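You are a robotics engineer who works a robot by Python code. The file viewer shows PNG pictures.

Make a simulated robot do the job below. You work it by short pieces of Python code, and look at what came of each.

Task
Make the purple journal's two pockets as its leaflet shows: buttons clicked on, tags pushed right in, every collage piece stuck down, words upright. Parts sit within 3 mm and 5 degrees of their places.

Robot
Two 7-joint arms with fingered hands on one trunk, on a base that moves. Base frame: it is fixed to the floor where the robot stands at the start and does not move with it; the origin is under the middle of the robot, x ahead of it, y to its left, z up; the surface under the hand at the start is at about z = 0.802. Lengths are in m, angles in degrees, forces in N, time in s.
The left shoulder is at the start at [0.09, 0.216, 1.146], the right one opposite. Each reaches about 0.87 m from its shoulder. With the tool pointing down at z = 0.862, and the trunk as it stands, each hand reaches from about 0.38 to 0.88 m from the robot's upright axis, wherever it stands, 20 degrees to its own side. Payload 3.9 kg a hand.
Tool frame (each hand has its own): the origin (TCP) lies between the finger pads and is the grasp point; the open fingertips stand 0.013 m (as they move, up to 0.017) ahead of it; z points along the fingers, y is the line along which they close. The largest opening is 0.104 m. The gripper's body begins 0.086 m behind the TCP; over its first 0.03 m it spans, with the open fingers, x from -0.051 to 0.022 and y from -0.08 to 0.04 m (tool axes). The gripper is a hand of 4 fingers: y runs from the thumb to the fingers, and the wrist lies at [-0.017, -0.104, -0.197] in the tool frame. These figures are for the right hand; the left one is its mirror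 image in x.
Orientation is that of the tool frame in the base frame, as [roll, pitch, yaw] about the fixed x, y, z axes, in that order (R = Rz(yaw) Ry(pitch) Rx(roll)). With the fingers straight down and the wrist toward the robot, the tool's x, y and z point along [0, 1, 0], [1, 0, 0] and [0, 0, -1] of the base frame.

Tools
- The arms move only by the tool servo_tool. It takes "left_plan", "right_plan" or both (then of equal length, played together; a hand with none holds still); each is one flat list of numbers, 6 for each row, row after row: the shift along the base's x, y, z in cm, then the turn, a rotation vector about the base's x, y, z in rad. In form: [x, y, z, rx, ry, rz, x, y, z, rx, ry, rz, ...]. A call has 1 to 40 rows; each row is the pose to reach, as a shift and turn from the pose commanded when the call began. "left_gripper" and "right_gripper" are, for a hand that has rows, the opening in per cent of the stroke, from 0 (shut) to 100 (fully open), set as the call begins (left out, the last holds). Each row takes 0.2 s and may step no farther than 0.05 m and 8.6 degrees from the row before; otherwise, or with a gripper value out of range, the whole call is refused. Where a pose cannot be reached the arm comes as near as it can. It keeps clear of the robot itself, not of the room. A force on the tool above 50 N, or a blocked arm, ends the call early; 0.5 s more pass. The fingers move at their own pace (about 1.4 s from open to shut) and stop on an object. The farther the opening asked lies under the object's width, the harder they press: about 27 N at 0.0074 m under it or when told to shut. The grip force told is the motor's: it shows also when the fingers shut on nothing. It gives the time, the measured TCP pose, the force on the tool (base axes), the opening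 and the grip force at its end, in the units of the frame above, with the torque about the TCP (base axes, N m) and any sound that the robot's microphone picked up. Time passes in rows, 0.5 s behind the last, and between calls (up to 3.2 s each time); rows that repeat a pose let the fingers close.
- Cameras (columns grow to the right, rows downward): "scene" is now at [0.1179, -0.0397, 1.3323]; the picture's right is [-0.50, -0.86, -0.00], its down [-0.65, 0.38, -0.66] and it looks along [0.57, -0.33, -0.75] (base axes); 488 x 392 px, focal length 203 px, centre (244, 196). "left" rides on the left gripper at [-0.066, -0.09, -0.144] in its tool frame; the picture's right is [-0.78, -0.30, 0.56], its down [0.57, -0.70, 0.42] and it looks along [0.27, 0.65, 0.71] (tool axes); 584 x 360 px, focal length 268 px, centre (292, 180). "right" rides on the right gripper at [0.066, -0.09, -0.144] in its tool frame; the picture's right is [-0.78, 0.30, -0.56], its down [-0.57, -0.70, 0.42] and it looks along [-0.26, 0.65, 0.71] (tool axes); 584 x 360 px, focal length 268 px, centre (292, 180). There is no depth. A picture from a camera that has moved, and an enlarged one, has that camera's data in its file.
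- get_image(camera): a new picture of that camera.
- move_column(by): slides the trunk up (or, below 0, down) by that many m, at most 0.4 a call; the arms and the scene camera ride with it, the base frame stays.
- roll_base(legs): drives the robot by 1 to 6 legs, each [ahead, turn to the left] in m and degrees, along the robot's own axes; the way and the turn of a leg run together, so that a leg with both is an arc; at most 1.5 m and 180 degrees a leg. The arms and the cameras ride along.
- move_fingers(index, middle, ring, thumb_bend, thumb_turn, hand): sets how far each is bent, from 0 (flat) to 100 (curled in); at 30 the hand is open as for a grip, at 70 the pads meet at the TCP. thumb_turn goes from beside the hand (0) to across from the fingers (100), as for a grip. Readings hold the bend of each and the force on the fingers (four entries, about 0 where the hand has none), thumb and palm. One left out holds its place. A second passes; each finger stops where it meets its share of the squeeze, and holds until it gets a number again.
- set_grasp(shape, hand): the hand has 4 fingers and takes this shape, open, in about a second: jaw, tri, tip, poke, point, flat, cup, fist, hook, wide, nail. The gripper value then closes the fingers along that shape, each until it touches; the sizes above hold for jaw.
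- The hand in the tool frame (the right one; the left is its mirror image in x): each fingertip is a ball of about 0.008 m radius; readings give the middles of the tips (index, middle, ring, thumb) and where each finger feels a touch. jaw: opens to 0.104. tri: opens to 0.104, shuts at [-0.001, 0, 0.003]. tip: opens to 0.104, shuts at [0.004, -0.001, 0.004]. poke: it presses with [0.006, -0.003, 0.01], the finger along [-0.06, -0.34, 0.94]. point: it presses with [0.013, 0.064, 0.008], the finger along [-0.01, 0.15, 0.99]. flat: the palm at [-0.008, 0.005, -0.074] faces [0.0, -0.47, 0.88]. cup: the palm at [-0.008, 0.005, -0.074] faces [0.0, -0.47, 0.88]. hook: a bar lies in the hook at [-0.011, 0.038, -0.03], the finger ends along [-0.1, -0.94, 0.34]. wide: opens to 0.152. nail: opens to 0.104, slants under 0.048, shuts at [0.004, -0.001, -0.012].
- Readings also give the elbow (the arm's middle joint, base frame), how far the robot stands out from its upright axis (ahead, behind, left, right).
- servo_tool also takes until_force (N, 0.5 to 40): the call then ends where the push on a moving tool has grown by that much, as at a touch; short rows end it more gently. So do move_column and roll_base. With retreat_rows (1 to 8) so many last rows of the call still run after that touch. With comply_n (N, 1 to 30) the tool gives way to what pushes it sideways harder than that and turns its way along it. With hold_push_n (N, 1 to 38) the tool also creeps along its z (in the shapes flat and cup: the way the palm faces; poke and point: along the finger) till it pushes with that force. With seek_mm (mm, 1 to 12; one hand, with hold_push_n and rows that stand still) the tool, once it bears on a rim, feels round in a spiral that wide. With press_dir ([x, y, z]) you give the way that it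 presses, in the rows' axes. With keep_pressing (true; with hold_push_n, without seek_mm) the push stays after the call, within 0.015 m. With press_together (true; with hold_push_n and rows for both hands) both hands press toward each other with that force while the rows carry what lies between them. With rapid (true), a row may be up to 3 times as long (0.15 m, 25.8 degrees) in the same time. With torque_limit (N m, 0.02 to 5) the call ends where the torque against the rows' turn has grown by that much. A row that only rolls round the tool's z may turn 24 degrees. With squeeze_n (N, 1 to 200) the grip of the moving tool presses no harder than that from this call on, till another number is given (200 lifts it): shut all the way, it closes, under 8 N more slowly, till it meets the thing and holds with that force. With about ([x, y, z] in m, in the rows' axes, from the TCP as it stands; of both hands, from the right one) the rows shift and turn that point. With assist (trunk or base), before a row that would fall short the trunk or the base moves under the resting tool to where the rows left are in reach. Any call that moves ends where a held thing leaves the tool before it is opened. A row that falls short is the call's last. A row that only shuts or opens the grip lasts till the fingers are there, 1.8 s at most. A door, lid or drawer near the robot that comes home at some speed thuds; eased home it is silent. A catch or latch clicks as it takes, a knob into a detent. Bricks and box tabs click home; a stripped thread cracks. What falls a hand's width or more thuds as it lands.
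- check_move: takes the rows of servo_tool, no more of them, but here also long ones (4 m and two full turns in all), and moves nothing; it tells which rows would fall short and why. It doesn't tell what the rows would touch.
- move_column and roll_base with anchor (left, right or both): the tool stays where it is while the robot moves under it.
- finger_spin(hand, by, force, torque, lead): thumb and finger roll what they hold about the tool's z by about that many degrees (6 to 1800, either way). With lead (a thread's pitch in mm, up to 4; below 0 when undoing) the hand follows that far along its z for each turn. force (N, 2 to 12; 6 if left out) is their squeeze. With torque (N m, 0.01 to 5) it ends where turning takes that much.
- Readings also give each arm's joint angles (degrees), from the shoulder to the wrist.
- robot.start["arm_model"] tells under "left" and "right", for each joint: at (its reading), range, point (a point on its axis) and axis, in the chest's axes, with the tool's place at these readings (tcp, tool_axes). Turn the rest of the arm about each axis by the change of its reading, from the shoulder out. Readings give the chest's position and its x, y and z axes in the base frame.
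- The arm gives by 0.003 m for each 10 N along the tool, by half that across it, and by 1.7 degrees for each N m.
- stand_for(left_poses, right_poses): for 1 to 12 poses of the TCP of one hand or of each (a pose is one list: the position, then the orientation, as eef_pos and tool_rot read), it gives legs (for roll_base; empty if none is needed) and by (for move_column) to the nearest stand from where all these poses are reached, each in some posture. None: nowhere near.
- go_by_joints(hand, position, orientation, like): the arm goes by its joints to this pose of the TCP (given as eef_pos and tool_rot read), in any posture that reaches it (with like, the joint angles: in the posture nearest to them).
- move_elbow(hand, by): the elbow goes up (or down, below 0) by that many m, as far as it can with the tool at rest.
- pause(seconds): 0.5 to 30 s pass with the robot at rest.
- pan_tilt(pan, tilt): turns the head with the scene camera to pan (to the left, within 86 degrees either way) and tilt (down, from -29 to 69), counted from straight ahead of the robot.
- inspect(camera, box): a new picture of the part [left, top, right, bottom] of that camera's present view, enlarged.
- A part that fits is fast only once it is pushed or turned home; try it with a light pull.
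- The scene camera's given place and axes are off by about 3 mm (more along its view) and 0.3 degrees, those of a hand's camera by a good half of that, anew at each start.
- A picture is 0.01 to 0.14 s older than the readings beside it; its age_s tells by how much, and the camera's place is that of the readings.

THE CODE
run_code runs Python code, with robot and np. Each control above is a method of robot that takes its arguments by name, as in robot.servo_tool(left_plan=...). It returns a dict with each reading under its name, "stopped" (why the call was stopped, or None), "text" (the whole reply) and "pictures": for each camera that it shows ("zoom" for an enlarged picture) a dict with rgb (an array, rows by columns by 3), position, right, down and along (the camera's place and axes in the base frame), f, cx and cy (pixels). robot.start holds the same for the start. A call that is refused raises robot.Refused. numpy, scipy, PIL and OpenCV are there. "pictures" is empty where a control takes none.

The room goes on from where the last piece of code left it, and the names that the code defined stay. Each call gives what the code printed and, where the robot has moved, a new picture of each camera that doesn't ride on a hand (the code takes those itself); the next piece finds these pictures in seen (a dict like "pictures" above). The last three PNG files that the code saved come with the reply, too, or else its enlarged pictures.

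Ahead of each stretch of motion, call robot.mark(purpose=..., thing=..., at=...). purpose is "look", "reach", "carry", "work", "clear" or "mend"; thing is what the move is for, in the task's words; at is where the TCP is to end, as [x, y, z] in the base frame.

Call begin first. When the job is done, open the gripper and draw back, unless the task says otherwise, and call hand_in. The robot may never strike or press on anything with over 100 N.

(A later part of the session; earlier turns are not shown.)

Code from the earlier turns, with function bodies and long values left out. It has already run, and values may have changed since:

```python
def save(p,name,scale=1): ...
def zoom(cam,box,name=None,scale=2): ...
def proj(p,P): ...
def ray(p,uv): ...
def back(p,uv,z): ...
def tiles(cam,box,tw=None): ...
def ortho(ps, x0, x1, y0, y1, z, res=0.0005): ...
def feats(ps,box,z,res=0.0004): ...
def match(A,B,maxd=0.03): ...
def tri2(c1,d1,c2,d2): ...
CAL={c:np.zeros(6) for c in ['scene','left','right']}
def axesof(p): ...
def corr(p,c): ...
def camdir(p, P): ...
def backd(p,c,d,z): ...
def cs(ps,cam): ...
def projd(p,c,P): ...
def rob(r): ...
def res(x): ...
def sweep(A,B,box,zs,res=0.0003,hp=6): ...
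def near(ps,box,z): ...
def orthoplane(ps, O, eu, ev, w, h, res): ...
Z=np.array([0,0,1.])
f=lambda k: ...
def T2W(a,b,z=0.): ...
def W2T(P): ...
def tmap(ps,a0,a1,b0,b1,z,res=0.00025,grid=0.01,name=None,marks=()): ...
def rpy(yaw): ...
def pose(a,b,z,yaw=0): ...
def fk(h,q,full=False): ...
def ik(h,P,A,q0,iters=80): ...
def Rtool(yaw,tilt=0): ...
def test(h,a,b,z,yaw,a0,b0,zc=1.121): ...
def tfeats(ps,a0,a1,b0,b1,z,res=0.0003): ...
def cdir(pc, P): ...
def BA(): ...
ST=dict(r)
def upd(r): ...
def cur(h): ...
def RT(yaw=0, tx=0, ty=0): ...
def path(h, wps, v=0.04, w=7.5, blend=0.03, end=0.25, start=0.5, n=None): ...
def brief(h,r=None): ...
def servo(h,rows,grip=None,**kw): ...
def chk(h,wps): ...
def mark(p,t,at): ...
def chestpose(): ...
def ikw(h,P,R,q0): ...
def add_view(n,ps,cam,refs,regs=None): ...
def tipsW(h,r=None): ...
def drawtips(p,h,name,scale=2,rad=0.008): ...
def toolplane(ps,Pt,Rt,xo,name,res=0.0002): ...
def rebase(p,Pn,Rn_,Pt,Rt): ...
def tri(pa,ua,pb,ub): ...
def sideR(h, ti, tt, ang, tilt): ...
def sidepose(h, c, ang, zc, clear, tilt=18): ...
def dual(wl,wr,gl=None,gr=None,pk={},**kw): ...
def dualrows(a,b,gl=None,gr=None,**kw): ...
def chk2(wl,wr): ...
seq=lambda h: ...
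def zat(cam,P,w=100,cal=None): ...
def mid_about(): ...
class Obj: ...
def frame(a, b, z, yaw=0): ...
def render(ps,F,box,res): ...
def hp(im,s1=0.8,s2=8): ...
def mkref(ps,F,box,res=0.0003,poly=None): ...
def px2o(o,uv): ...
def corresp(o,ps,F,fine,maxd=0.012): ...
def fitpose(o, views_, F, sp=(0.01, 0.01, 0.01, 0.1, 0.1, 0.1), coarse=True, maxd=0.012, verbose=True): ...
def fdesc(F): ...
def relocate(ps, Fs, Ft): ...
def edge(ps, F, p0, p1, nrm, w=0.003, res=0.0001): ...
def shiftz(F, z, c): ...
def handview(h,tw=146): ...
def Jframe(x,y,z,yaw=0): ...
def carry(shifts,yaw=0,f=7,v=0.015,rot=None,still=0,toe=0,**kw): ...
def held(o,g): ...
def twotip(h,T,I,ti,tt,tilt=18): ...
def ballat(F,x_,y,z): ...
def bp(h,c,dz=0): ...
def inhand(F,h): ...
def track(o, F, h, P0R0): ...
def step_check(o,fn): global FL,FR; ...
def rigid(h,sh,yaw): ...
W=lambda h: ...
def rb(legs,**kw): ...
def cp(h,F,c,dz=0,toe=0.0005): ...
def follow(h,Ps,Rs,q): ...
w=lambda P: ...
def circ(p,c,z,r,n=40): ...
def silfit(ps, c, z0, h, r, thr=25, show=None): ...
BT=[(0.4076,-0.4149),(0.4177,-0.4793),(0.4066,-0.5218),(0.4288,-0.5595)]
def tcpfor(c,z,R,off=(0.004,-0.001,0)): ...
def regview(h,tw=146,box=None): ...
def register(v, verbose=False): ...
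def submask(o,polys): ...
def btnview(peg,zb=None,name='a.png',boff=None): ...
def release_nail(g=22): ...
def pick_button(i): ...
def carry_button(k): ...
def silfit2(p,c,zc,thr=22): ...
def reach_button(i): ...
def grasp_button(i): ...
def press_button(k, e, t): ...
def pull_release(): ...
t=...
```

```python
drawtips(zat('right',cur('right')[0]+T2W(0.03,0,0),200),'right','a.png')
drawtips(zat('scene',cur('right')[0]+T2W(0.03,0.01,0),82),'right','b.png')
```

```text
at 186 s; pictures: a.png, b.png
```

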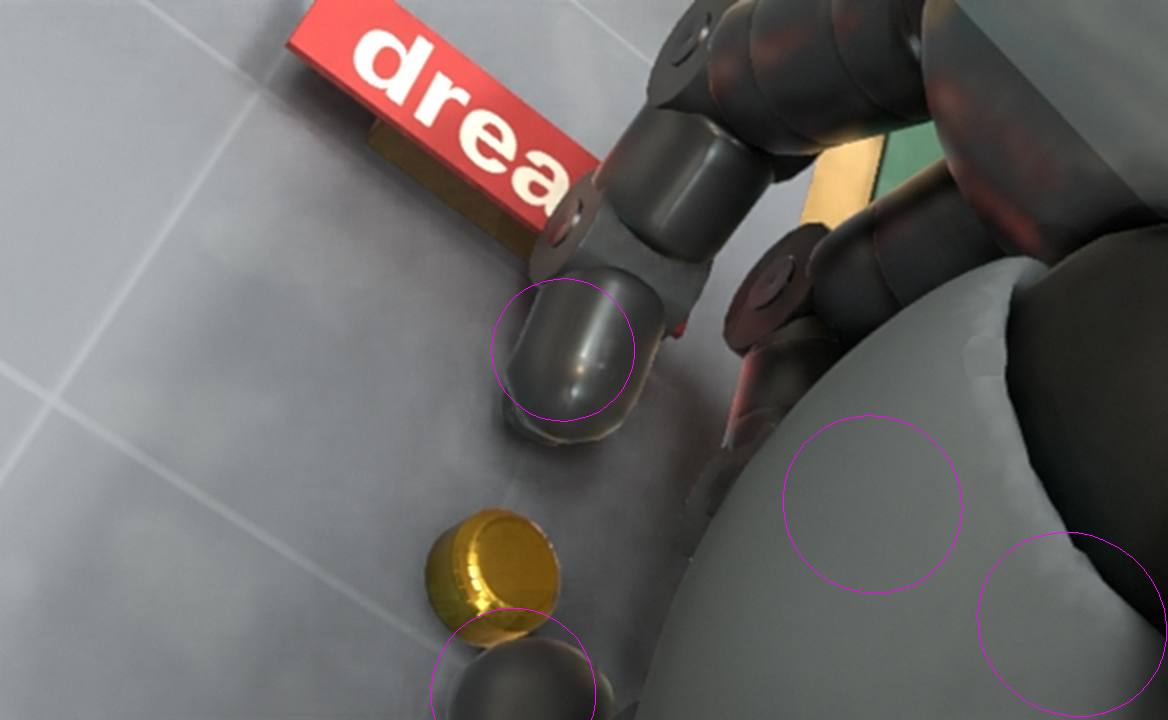

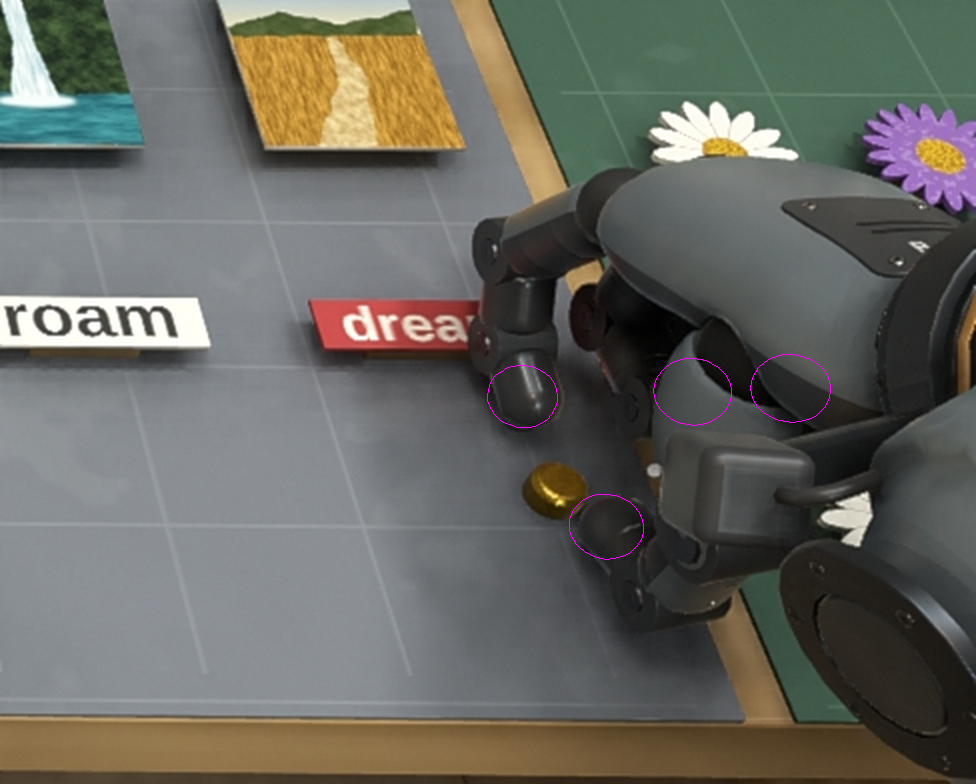

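```python
c=np.array([0.4284,-0.5602]); P,_=cur('right'); R=RT(55)
mark('mend','button',tcpfor(c,0.798,R))
servo('right',path('right',[(P+0.009*Z,None),(tcpfor(c,0.815,R),R),(tcpfor(c,0.810,R),None)],v=0.02,w=8,blend=0.004))
BT[3]=tuple(c)
if grasp_button(3): p,t=carry_button(3)
```

```text
right t 188.5 abz [ 430.4 -561.8  808.7] tilt [ 0.2 -0.2] yaw 55.3 F [ 0.1 -0.2 -0.1] gap 0.0251 grip 0.1 ff [0.0, 0.0, 0.0, 0.1, 0.1, 0.0] stopped None
   tips [[9.1, 19.6, -11.8], [-11.2, -3.1, -46.3], [-29.6, -7.1, -53.6], [0.5, -20.5, -12.9]] bend [71.0, 93.0, 95.0, 50.0, 100.0] q [-8, 61, 4, 120, 83, -69, -35] elbow [ 0.04 -0.71  0.98]
   | right joints allow a turn about the tool's z of: [120.0, -170.0]
seen [ 427.4 -558.6   14.4] off [0.4 2.1]
right t 190.6 abz [ 431.6 -559.7  799. ] tilt [ 0.2 -0.1] yaw 55.0 F [ 0.5 -0.2 -0.3] gap 0.0255 grip 0.0 ff [0.0, 0.0, 0.0, 0.0, 0.3, 0.0] stopped stopped in row 8 (right hand): the force on the tool changed by as much as was asked; the commanded pose now lies on the row's line, as far along as the tool got
   tips [[9.1, 19.6, -11.8], [-11.2, -3.1, -46.3], [-29.6, -7.1, -53.6], [0.5, -20.5, -12.9]] bend [71.0, 93.0, 95.0, 50.0, 100.0] q [-8, 60, 2, 119, 82, -68, -35] elbow [ 0.04 -0.71  0.98]
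   | right joints allow a turn about the tool's z of: [150.0, -170.0]
   | stopped in row 8 (right hand): the force on the tool changed by as much as was asked; the commanded pose now lies on the row's line, as far along as the tool got
right t 192.8 abz [ 431.9 -559.3  798.5] tilt [ 0.1 -0. ] yaw 55.0 F [ 0.3 -0.3  1.7] gap 0.0082 grip 4.7 ff [6.3, 0.0, 0.1, 0.0, 5.1, 0.0] stopped None
   tips [[8.0, 8.9, -11.6], [-11.0, -3.7, -55.2], [-29.7, -6.6, -62.1], [-0.3, -14.6, -12.4]] bend [75.0, 99.0, 100.0, 50.0, 100.0] q [-8, 60, 2, 119, 82, -68, -36] elbow [ 0.04 -0.71  0.98]
   | right joints allow a turn about the tool's z of: [150.0, -170.0]
right t 197.6 abz [464.9 -77.5 821.7] tilt [0.1 0.5] yaw -0.2 F [0.4 0.7 0.3] gap 0.0076 grip 5.5 ff [4.1, 0.0, 0.0, 0.2, 4.2, 0.0] stopped None
   tips [[7.4, 8.7, -10.9], [-11.0, -3.7, -55.2], [-30.5, -5.3, -63.0], [-0.3, -14.6, -12.4]] bend [74.0, 99.0, 100.0, 50.0, 100.0] q [47, 5, -66, 94, 9, -97, 80] elbow [ 0.27 -0.42  0.93]
   | right joints allow a turn about the tool's z of: [30.0, -170.0]
  reg n [94] rms 0.042 [ 0.2  -0.82  0.45] [-0.11 -0.07 -0.  ]
button guess [461.8 -73.4 827.5] peg [462.6 -72.7 820. ]
at 198 s; pictures: scene, c.png, a.png, b.png
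```

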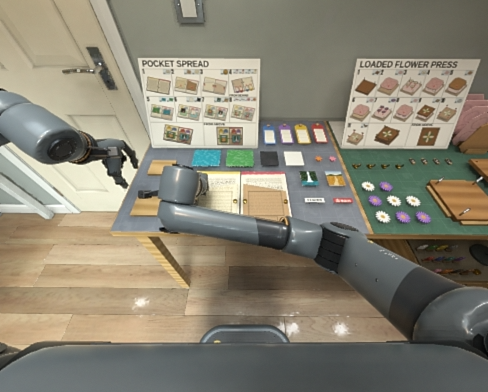

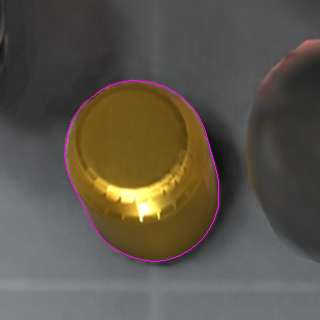

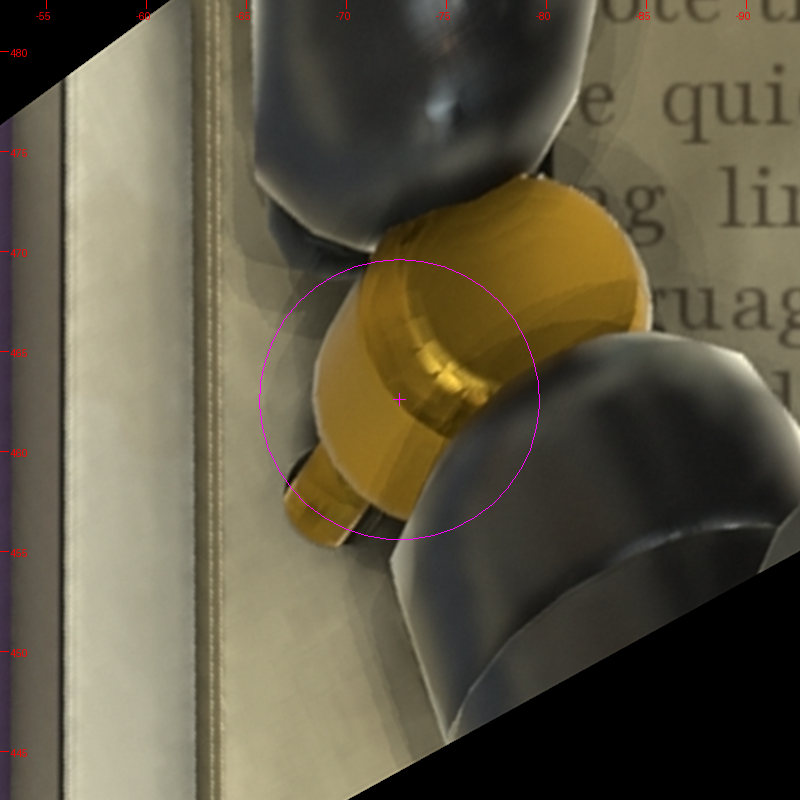

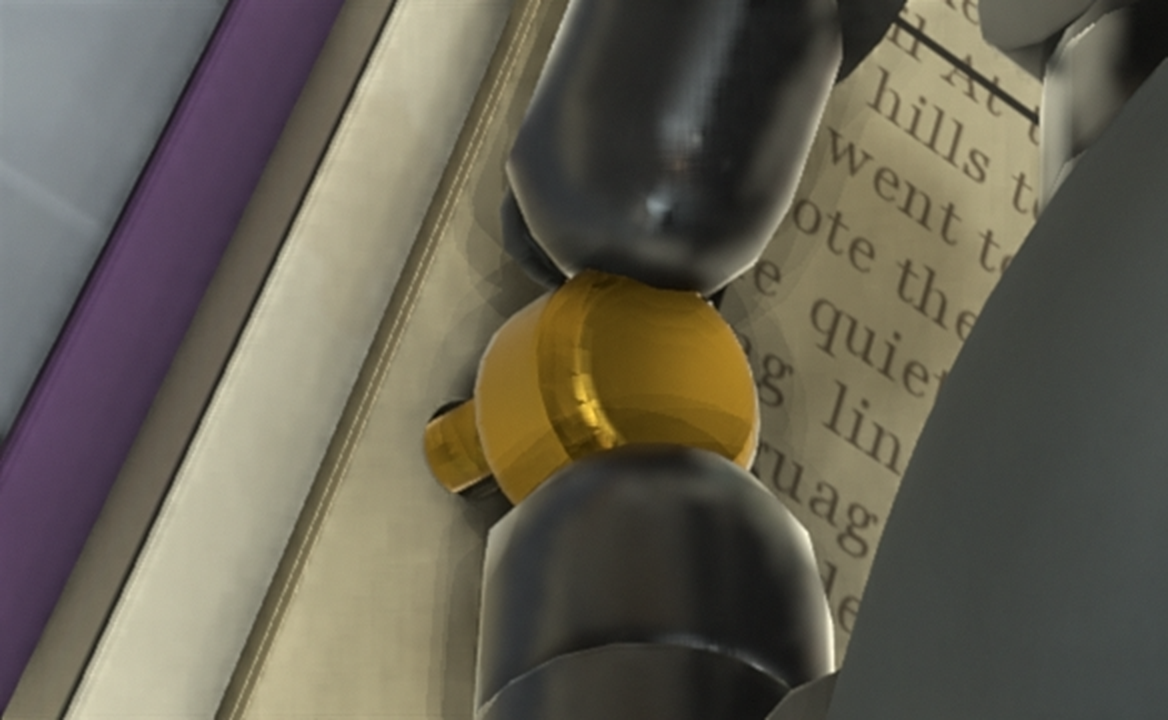

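```python
print(press_button(3,(-0.5,2.6),t))
```

```text
right t 200.5 abz [464.  -74.1 816.1] tilt [-0.   0.5] yaw -0.2 F [-1.2 -0.3  1.7] gap 0.0079 grip 4.8 ff [5.4, 0.1, 0.0, 0.1, 4.9, 0.0] stopped stopped in row 12 (right hand): the force on the tool changed by as much as was asked; the commanded pose now lies on the row's line, as far along as the tool got
   tips [[7.6, 8.8, -11.3], [-11.0, -3.7, -55.2], [-30.5, -5.3, -63.0], [-0.3, -14.6, -12.4]] bend [75.0, 99.0, 100.0, 50.0, 100.0] q [47, 4, -66, 93, 8, -96, 80] elbow [ 0.26 -0.42  0.93]
   | right joints allow a turn about the tool's z of: [30.0, -160.0]
   | heard: snap
   | stopped in row 12 (right hand): the force on the tool changed by as much as was asked; the commanded pose now lies on the row's line, as far along as the tool got
  reg n [77] rms 0.054 [-1.54 -0.67  1.24] [-0.08  0.06  0.06]
button guess [462.7 -70.1 821.1] peg [462.6 -72.7 820. ]
True
at 201 s; pictures: scene, a.png, b.png
```

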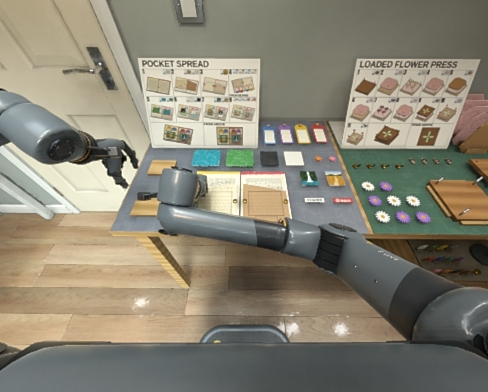

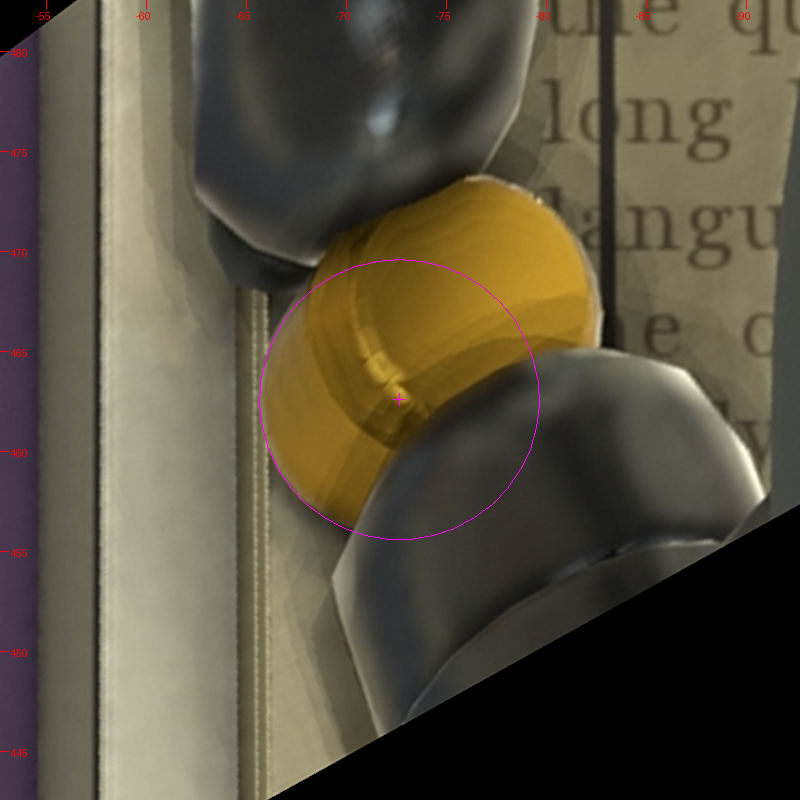

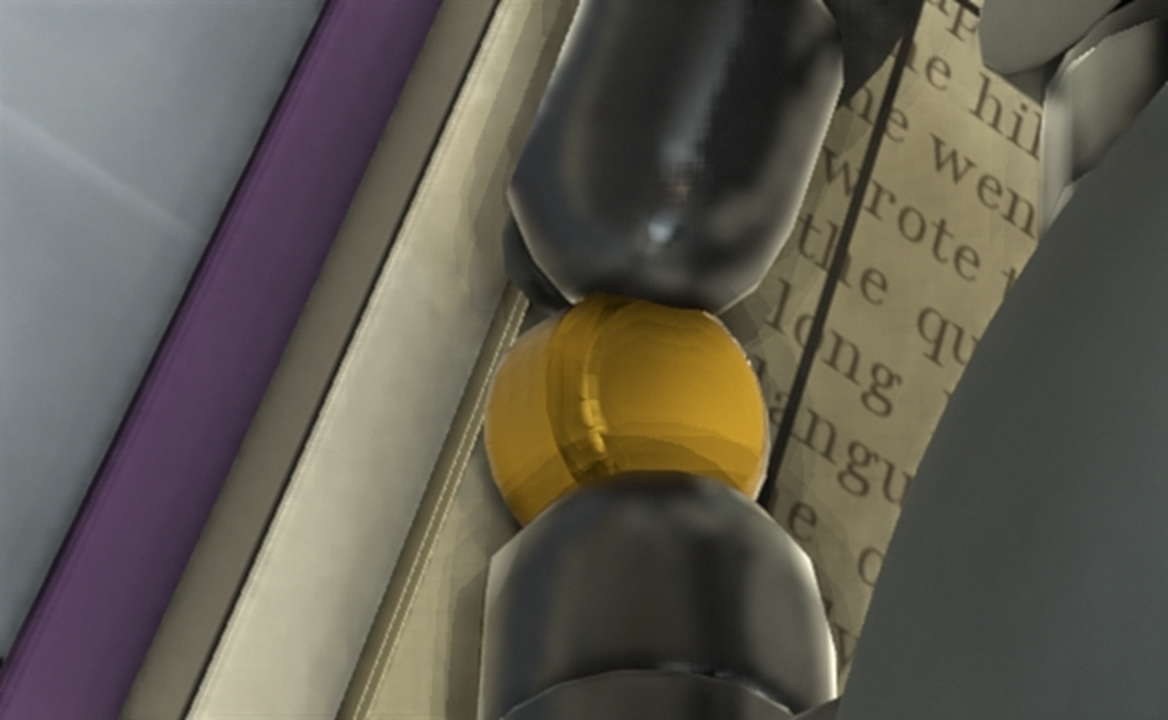

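```python
pull_release()
save(robot.get_image(camera='left')['pictures']['left'],'a.png',2)
vl=cs(tiles('left',[330,120,584,360],tw=146),'left')
toolplane(vl,*cur('right'),0.018,'b.png')
p=corr(zoom('scene',[0,130,130,235],'c.png'),CAL['scene']); pw=p
```

```text
right t 201.2 abz [464.5 -75.7 817.4] tilt [0.1 0.4] yaw -0.2 F [-0.7  1.  -2.2] gap 0.0075 grip 4.7 ff [3.4, 0.1, 0.0, 0.0, 4.4, 0.0] stopped None
   tips [[7.7, 9.1, -10.7], [-11.0, -3.7, -55.2], [-30.5, -5.3, -63.0], [-0.1, -15.1, -12.7]] bend [75.0, 99.0, 100.0, 50.0, 100.0] q [47, 4, -66, 93, 8, -96, 80] elbow [ 0.26 -0.42  0.93]
   | right joints allow a turn about the tool's z of: [30.0, -160.0]
right t 202.7 abz [463.7 -74.  818.1] tilt [0.1 0.5] yaw -0.2 F [ 0.4 -0.5  0.6] gap 0.0228 grip 0.1 ff [0.0, 0.1, 0.0, 0.0, 0.0, 0.0] stopped None
   tips [[9.2, 17.2, -11.4], [-11.2, -4.3, -46.6], [-30.3, -6.6, -53.9], [1.3, -19.6, -12.4]] bend [72.0, 93.0, 95.0, 50.0, 100.0] q [47, 4, -66, 93, 8, -96, 80] elbow [ 0.26 -0.41  0.93]
   | right joints allow a turn about the tool's z of: [30.0, -160.0]
at 203 s; pictures: scene, a.png, b.png, c.png
```

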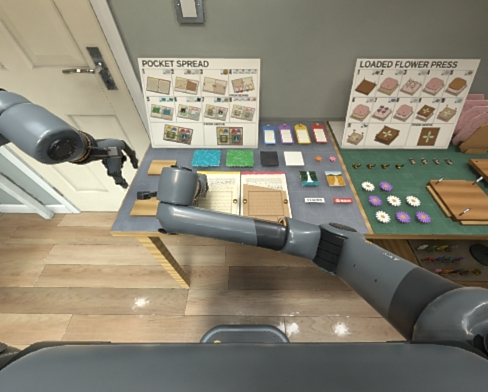

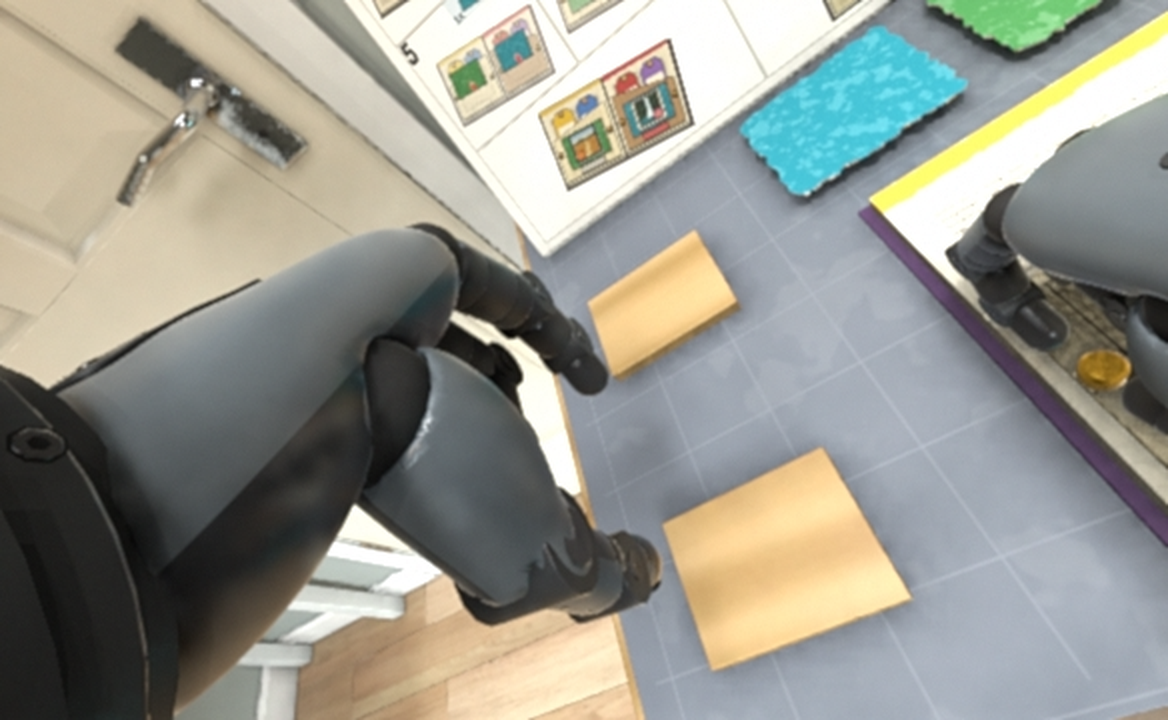

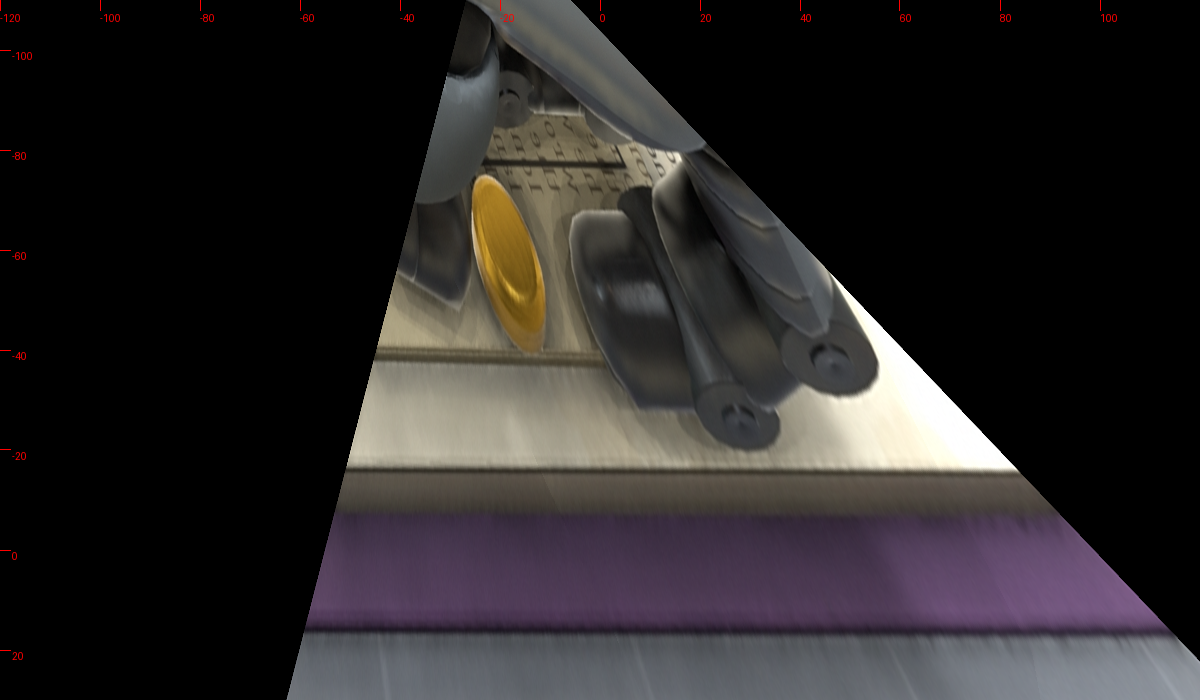

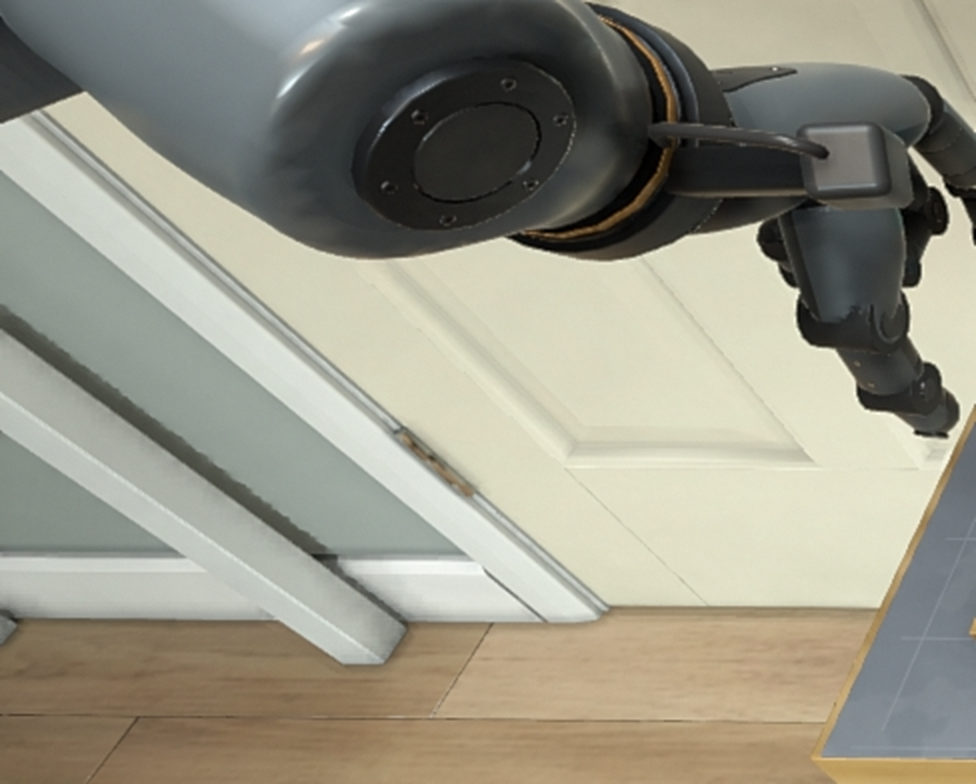

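```python
import inspect as _i
print(ST.keys())
s=robot.get_image(camera='scene')
print(s['pictures'].keys())
save(s['pictures']['scene'],'a.png',2)
```

```text
dict_keys(['stopped', 'text', 't', 'left_eef_pos', 'left_tool_rot', 'left_wrist_force', 'left_torque', 'left_finger_gap', 'left_gripper_force', 'left_shape', 'left_bend', 'left_finger forces', 'left_fingertips', 'left_joint angles', 'left_elbow', 'right_eef_pos', 'right_tool_rot', 'right_wrist_force', 'right_torque', 'right_finger_gap', 'right_gripper_force', 'right_shape', 'right_bend', 'right_finger forces', 'right_fingertips', 'right_joint angles', 'right_elbow', 'trunk travel left (down, up)', 'robot x, y, heading', 'stands out', 'chest position', 'chest axes', 'head pan, tilt', 'pictures', "left joints allow a turn about the tool's z of", 'left_mean force', 'left_touch', 'right_mean force', 'stopped in row 4 (left hand)', "right joints allow a turn about the tool's z of", 'right_touch', 'stopped in row 8 (right hand)', 'heard', 'stopped in row 10 (right hand)', 'stopped in row 5 (right hand)', 'stopped in row 12 (right hand)'])
dict_keys(['scene'])
at 203 s; pictures: a.png
```

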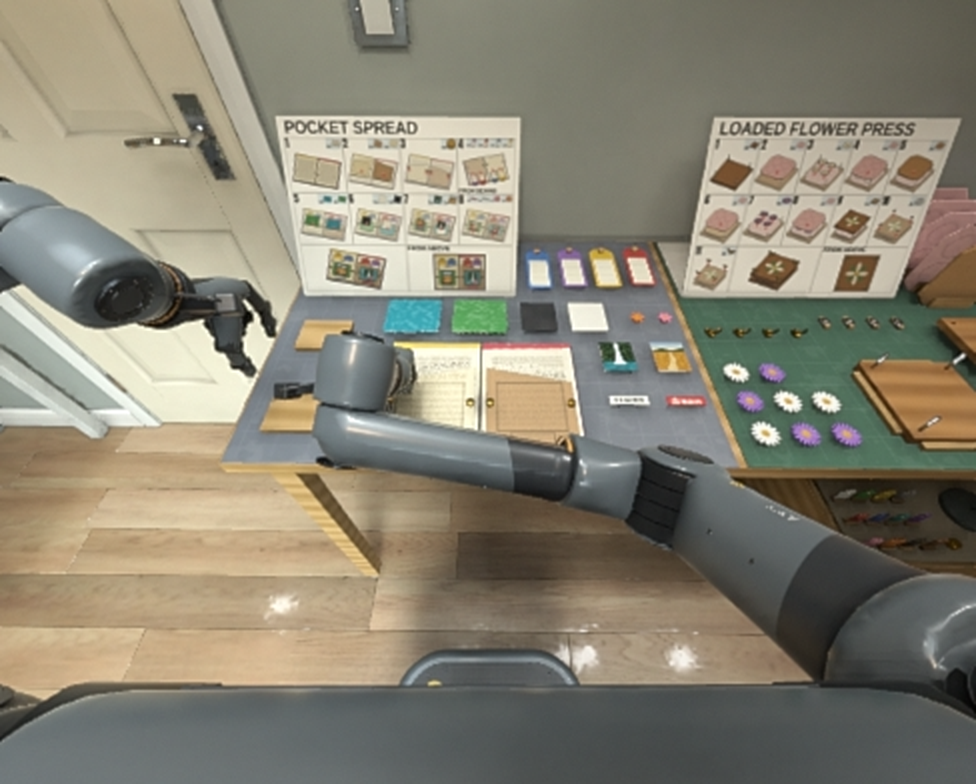

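```python
z=zoom('scene',[136,64,266,112],'a.png',2)
z=zoom('scene',[136,100,266,150],'b.png',2)
z=zoom('scene',[256,112,336,152],'c.png',2)
c=CAL['scene']
try:
    for uv in [(220,311),(375,303.5)]:
        print(W2T(back(pw,uv,0.0)))
except Exception as e: print(e)
print(ST['text'][:2500])
```

```text
[0.94127194 1.21226166 0.        ]
[0.96238043 0.89866987 0.        ]
t: 202.7
left_eef_pos: [0.4777, 0.0211, 0.9297]
left_tool_rot: [-179.9, 0.0, 86.9]
left_wrist_force: [-1.1, 0.2, -0.4]
left_torque: [0.01, 0.0, -0.03]
left_finger_gap: 0.0541
left_gripper_force: 0.1
left_shape: tip
left_bend: [49.0, 93.0, 95.0, 50.0, 100.0]
left_finger forces: [0.0, 0.0, 0.0, 0.0, 0.0, 0.0]
left_fingertips: [[-0.01, 0.034, 0.004], [0.011, -0.0032, -0.0462], [0.03, -0.0069, -0.0535], [0.0, -0.0348, 0.0034]]
left_joint angles: [15.9, 99.8, -15.7, 116.3, -104.4, 55.3, -139.3]
left_elbow: [0.1186, 0.2626, 1.1727]
right_eef_pos: [0.4487, -0.1385, 0.8181]
right_tool_rot: [-179.9, -0.5, 81.7]
right_wrist_force: [0.3, -0.5, 0.6]
right_torque: [0.0, 0.0, 0.0]
right_finger_gap: 0.0228
right_gripper_force: 0.1
right_shape: nail
right_bend: [72.0, 93.0, 95.0, 50.0, 100.0]
right_finger forces: [0.0, 0.1, 0.0, 0.0, 0.0, 0.0]
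right_fingertips: [[0.0092, 0.0172, -0.0114], [-0.0112, -0.0043, -0.0466], [-0.0303, -0.0066, -0.0539], [0.0013, -0.0196, -0.0124]]
right_joint angles: [47.2, 4.2, -65.8, 93.4, 8.4, -96.3, 79.7]
right_elbow: [0.2033, -0.446, 0.9318]
right joints allow a turn about the tool's z of: [30.0, -160.0]
trunk travel left (down, up): [-0.576, 0.364]
robot x, y, heading: [-0.0642, -0.2255, -7.6]
stands out: [0.563, 0.24, 0.578, 0.287]
chest position: [-0.065, -0.2246, 1.1237]
chest axes: [[0.9913, -0.1318, -0.0002], [0.1318, 0.9913, -0.0002], [0.0002, 0.0002, 1.0]]
head pan, tilt: [0.1, 51.9]
at 203 s; pictures: a.png, b.png, c.png
```

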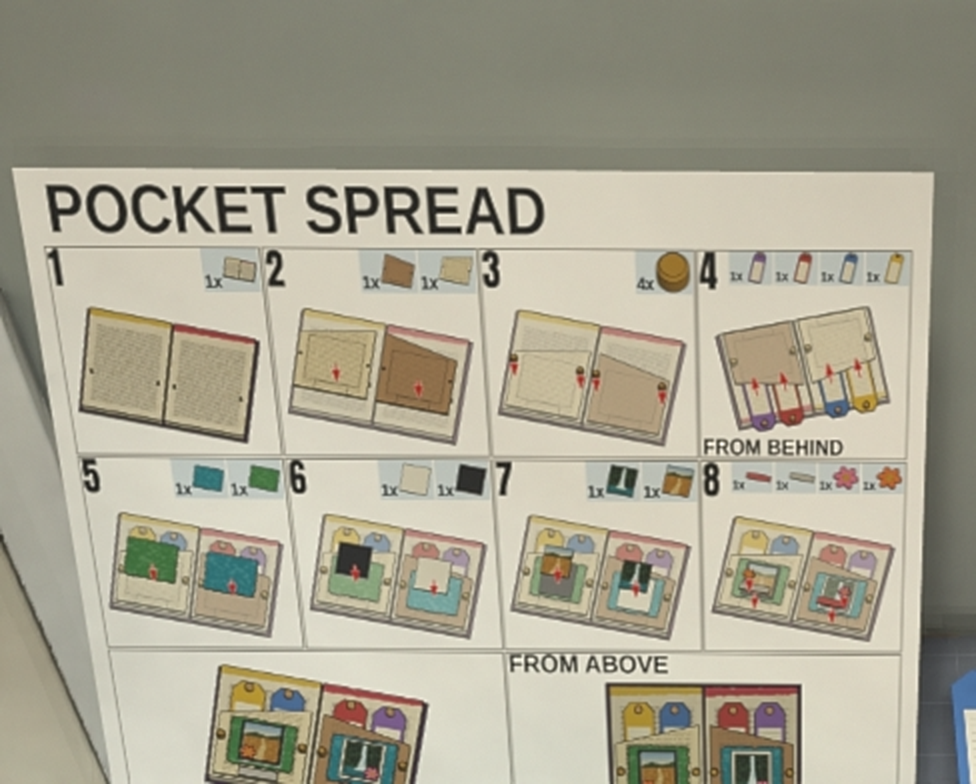

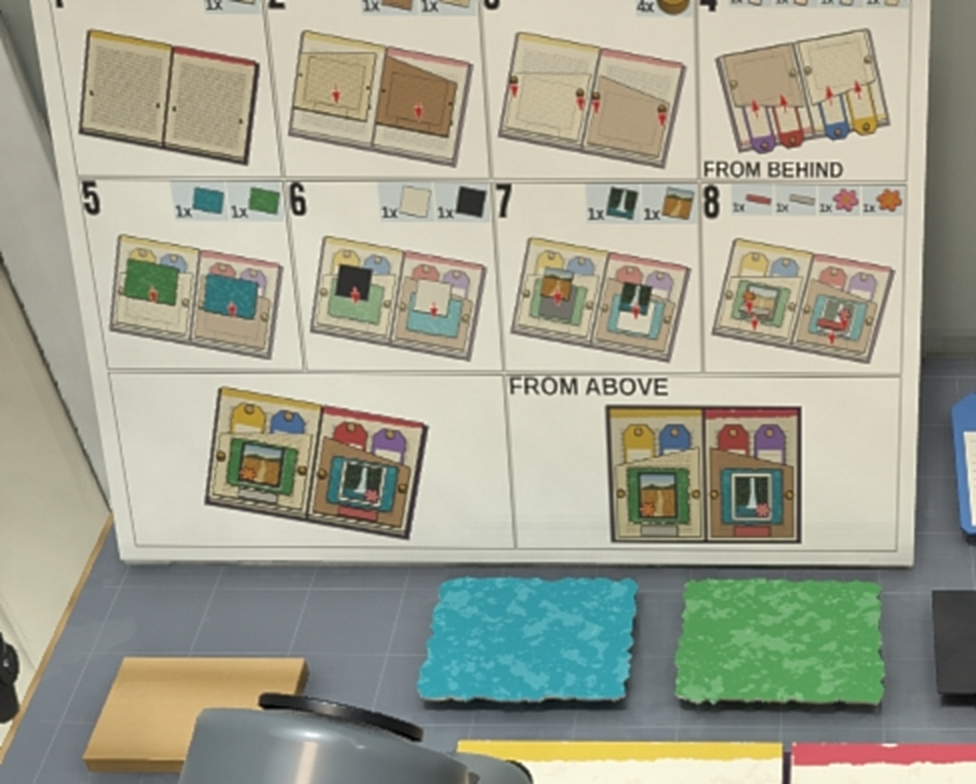

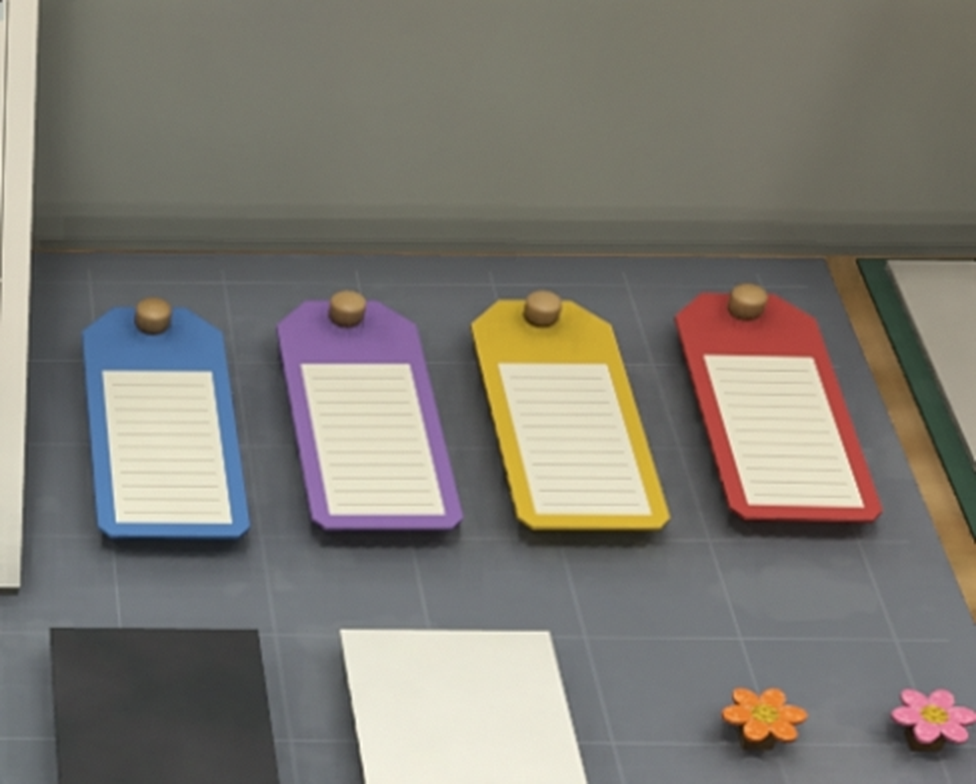

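```python
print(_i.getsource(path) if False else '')
P,R=cur('right'); print(W2T(P))
wps=[(P+np.array([0,0,0.035]),None),(T2W(0.68,-0.399,0.89),RT(0))]
print(chk('right',wps))
mark('reach','purple tag',T2W(0.882,-0.399,0.811))
r=servo('right',path('right',wps,v=0.04))
brief('right')
save(robot.get_image(camera='scene')['pictures']['scene'],'a.png',2)
```

```text
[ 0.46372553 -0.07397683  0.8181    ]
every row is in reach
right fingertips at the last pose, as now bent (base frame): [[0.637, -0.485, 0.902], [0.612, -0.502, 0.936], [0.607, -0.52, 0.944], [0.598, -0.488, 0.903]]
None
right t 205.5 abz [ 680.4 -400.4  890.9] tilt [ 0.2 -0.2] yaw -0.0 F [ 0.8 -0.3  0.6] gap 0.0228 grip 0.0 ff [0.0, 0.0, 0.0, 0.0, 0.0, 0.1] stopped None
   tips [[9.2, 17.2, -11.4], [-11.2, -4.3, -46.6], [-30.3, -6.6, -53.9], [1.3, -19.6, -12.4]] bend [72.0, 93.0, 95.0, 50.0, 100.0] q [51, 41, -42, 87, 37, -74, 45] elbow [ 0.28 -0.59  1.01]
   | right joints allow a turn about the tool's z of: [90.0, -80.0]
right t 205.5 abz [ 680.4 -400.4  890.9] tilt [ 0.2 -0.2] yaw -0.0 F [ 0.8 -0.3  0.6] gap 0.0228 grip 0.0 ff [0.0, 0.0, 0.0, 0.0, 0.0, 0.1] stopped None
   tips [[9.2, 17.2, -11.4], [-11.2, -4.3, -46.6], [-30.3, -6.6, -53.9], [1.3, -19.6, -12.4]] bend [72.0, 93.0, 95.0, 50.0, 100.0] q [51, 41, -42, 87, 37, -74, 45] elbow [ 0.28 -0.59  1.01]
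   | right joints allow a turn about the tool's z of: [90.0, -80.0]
at 206 s; pictures: scene, a.png
```

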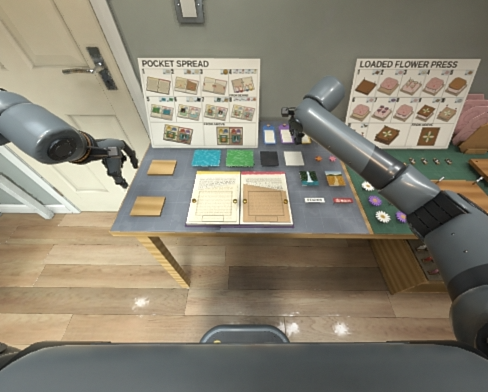

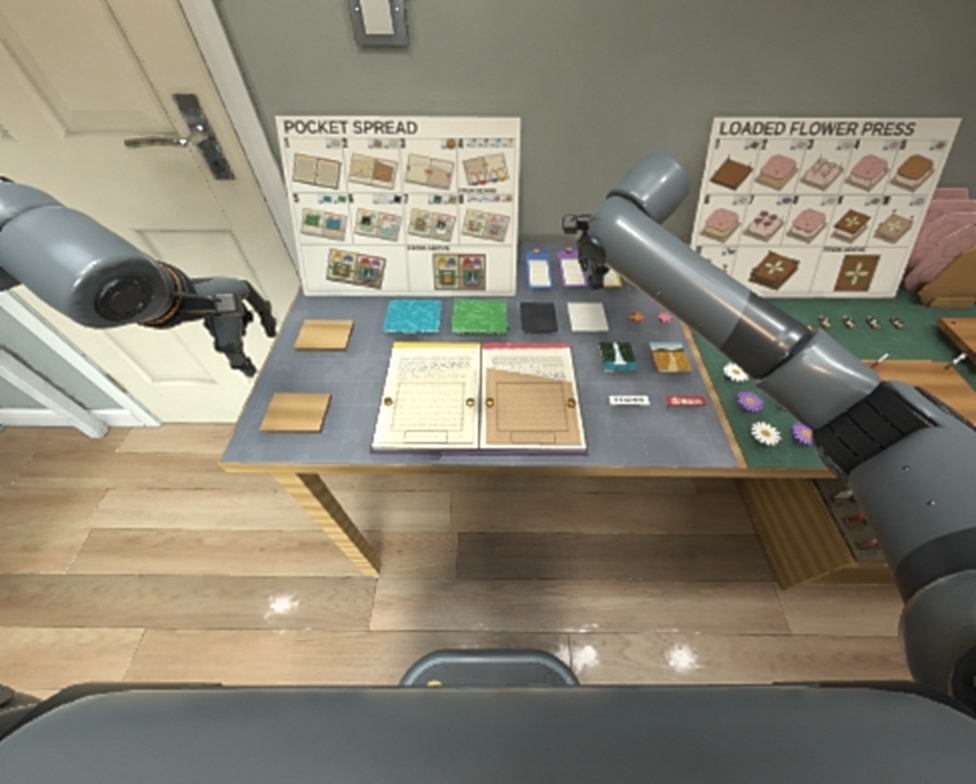

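```python
Sj=cs(tiles('scene',[180,160,300,232],40),'scene')
v=handview('right'); Vt0=v
save(robot.get_image(camera='right')['pictures']['right'],'a.png',2)
tmap(Sj,0.37,0.62,-0.39,-0.04,0.82,res=0.0003,grid=0.05,name='b.png')
tmap(v,0.74,0.92,-0.6,-0.28,0.8135,res=0.00025,grid=0.05,name='c.png')
p=seen['scene']
for uv in [(392,293),(188,288)]:
    print(W2T(back(corr(p,CAL['scene']),uv,0.0)))
```

```text
[ 0.38704711 -1.12277764  0.        ]
[0.40656102 0.1152733  0.        ]
at 206 s; pictures: a.png, b.png, c.png
```

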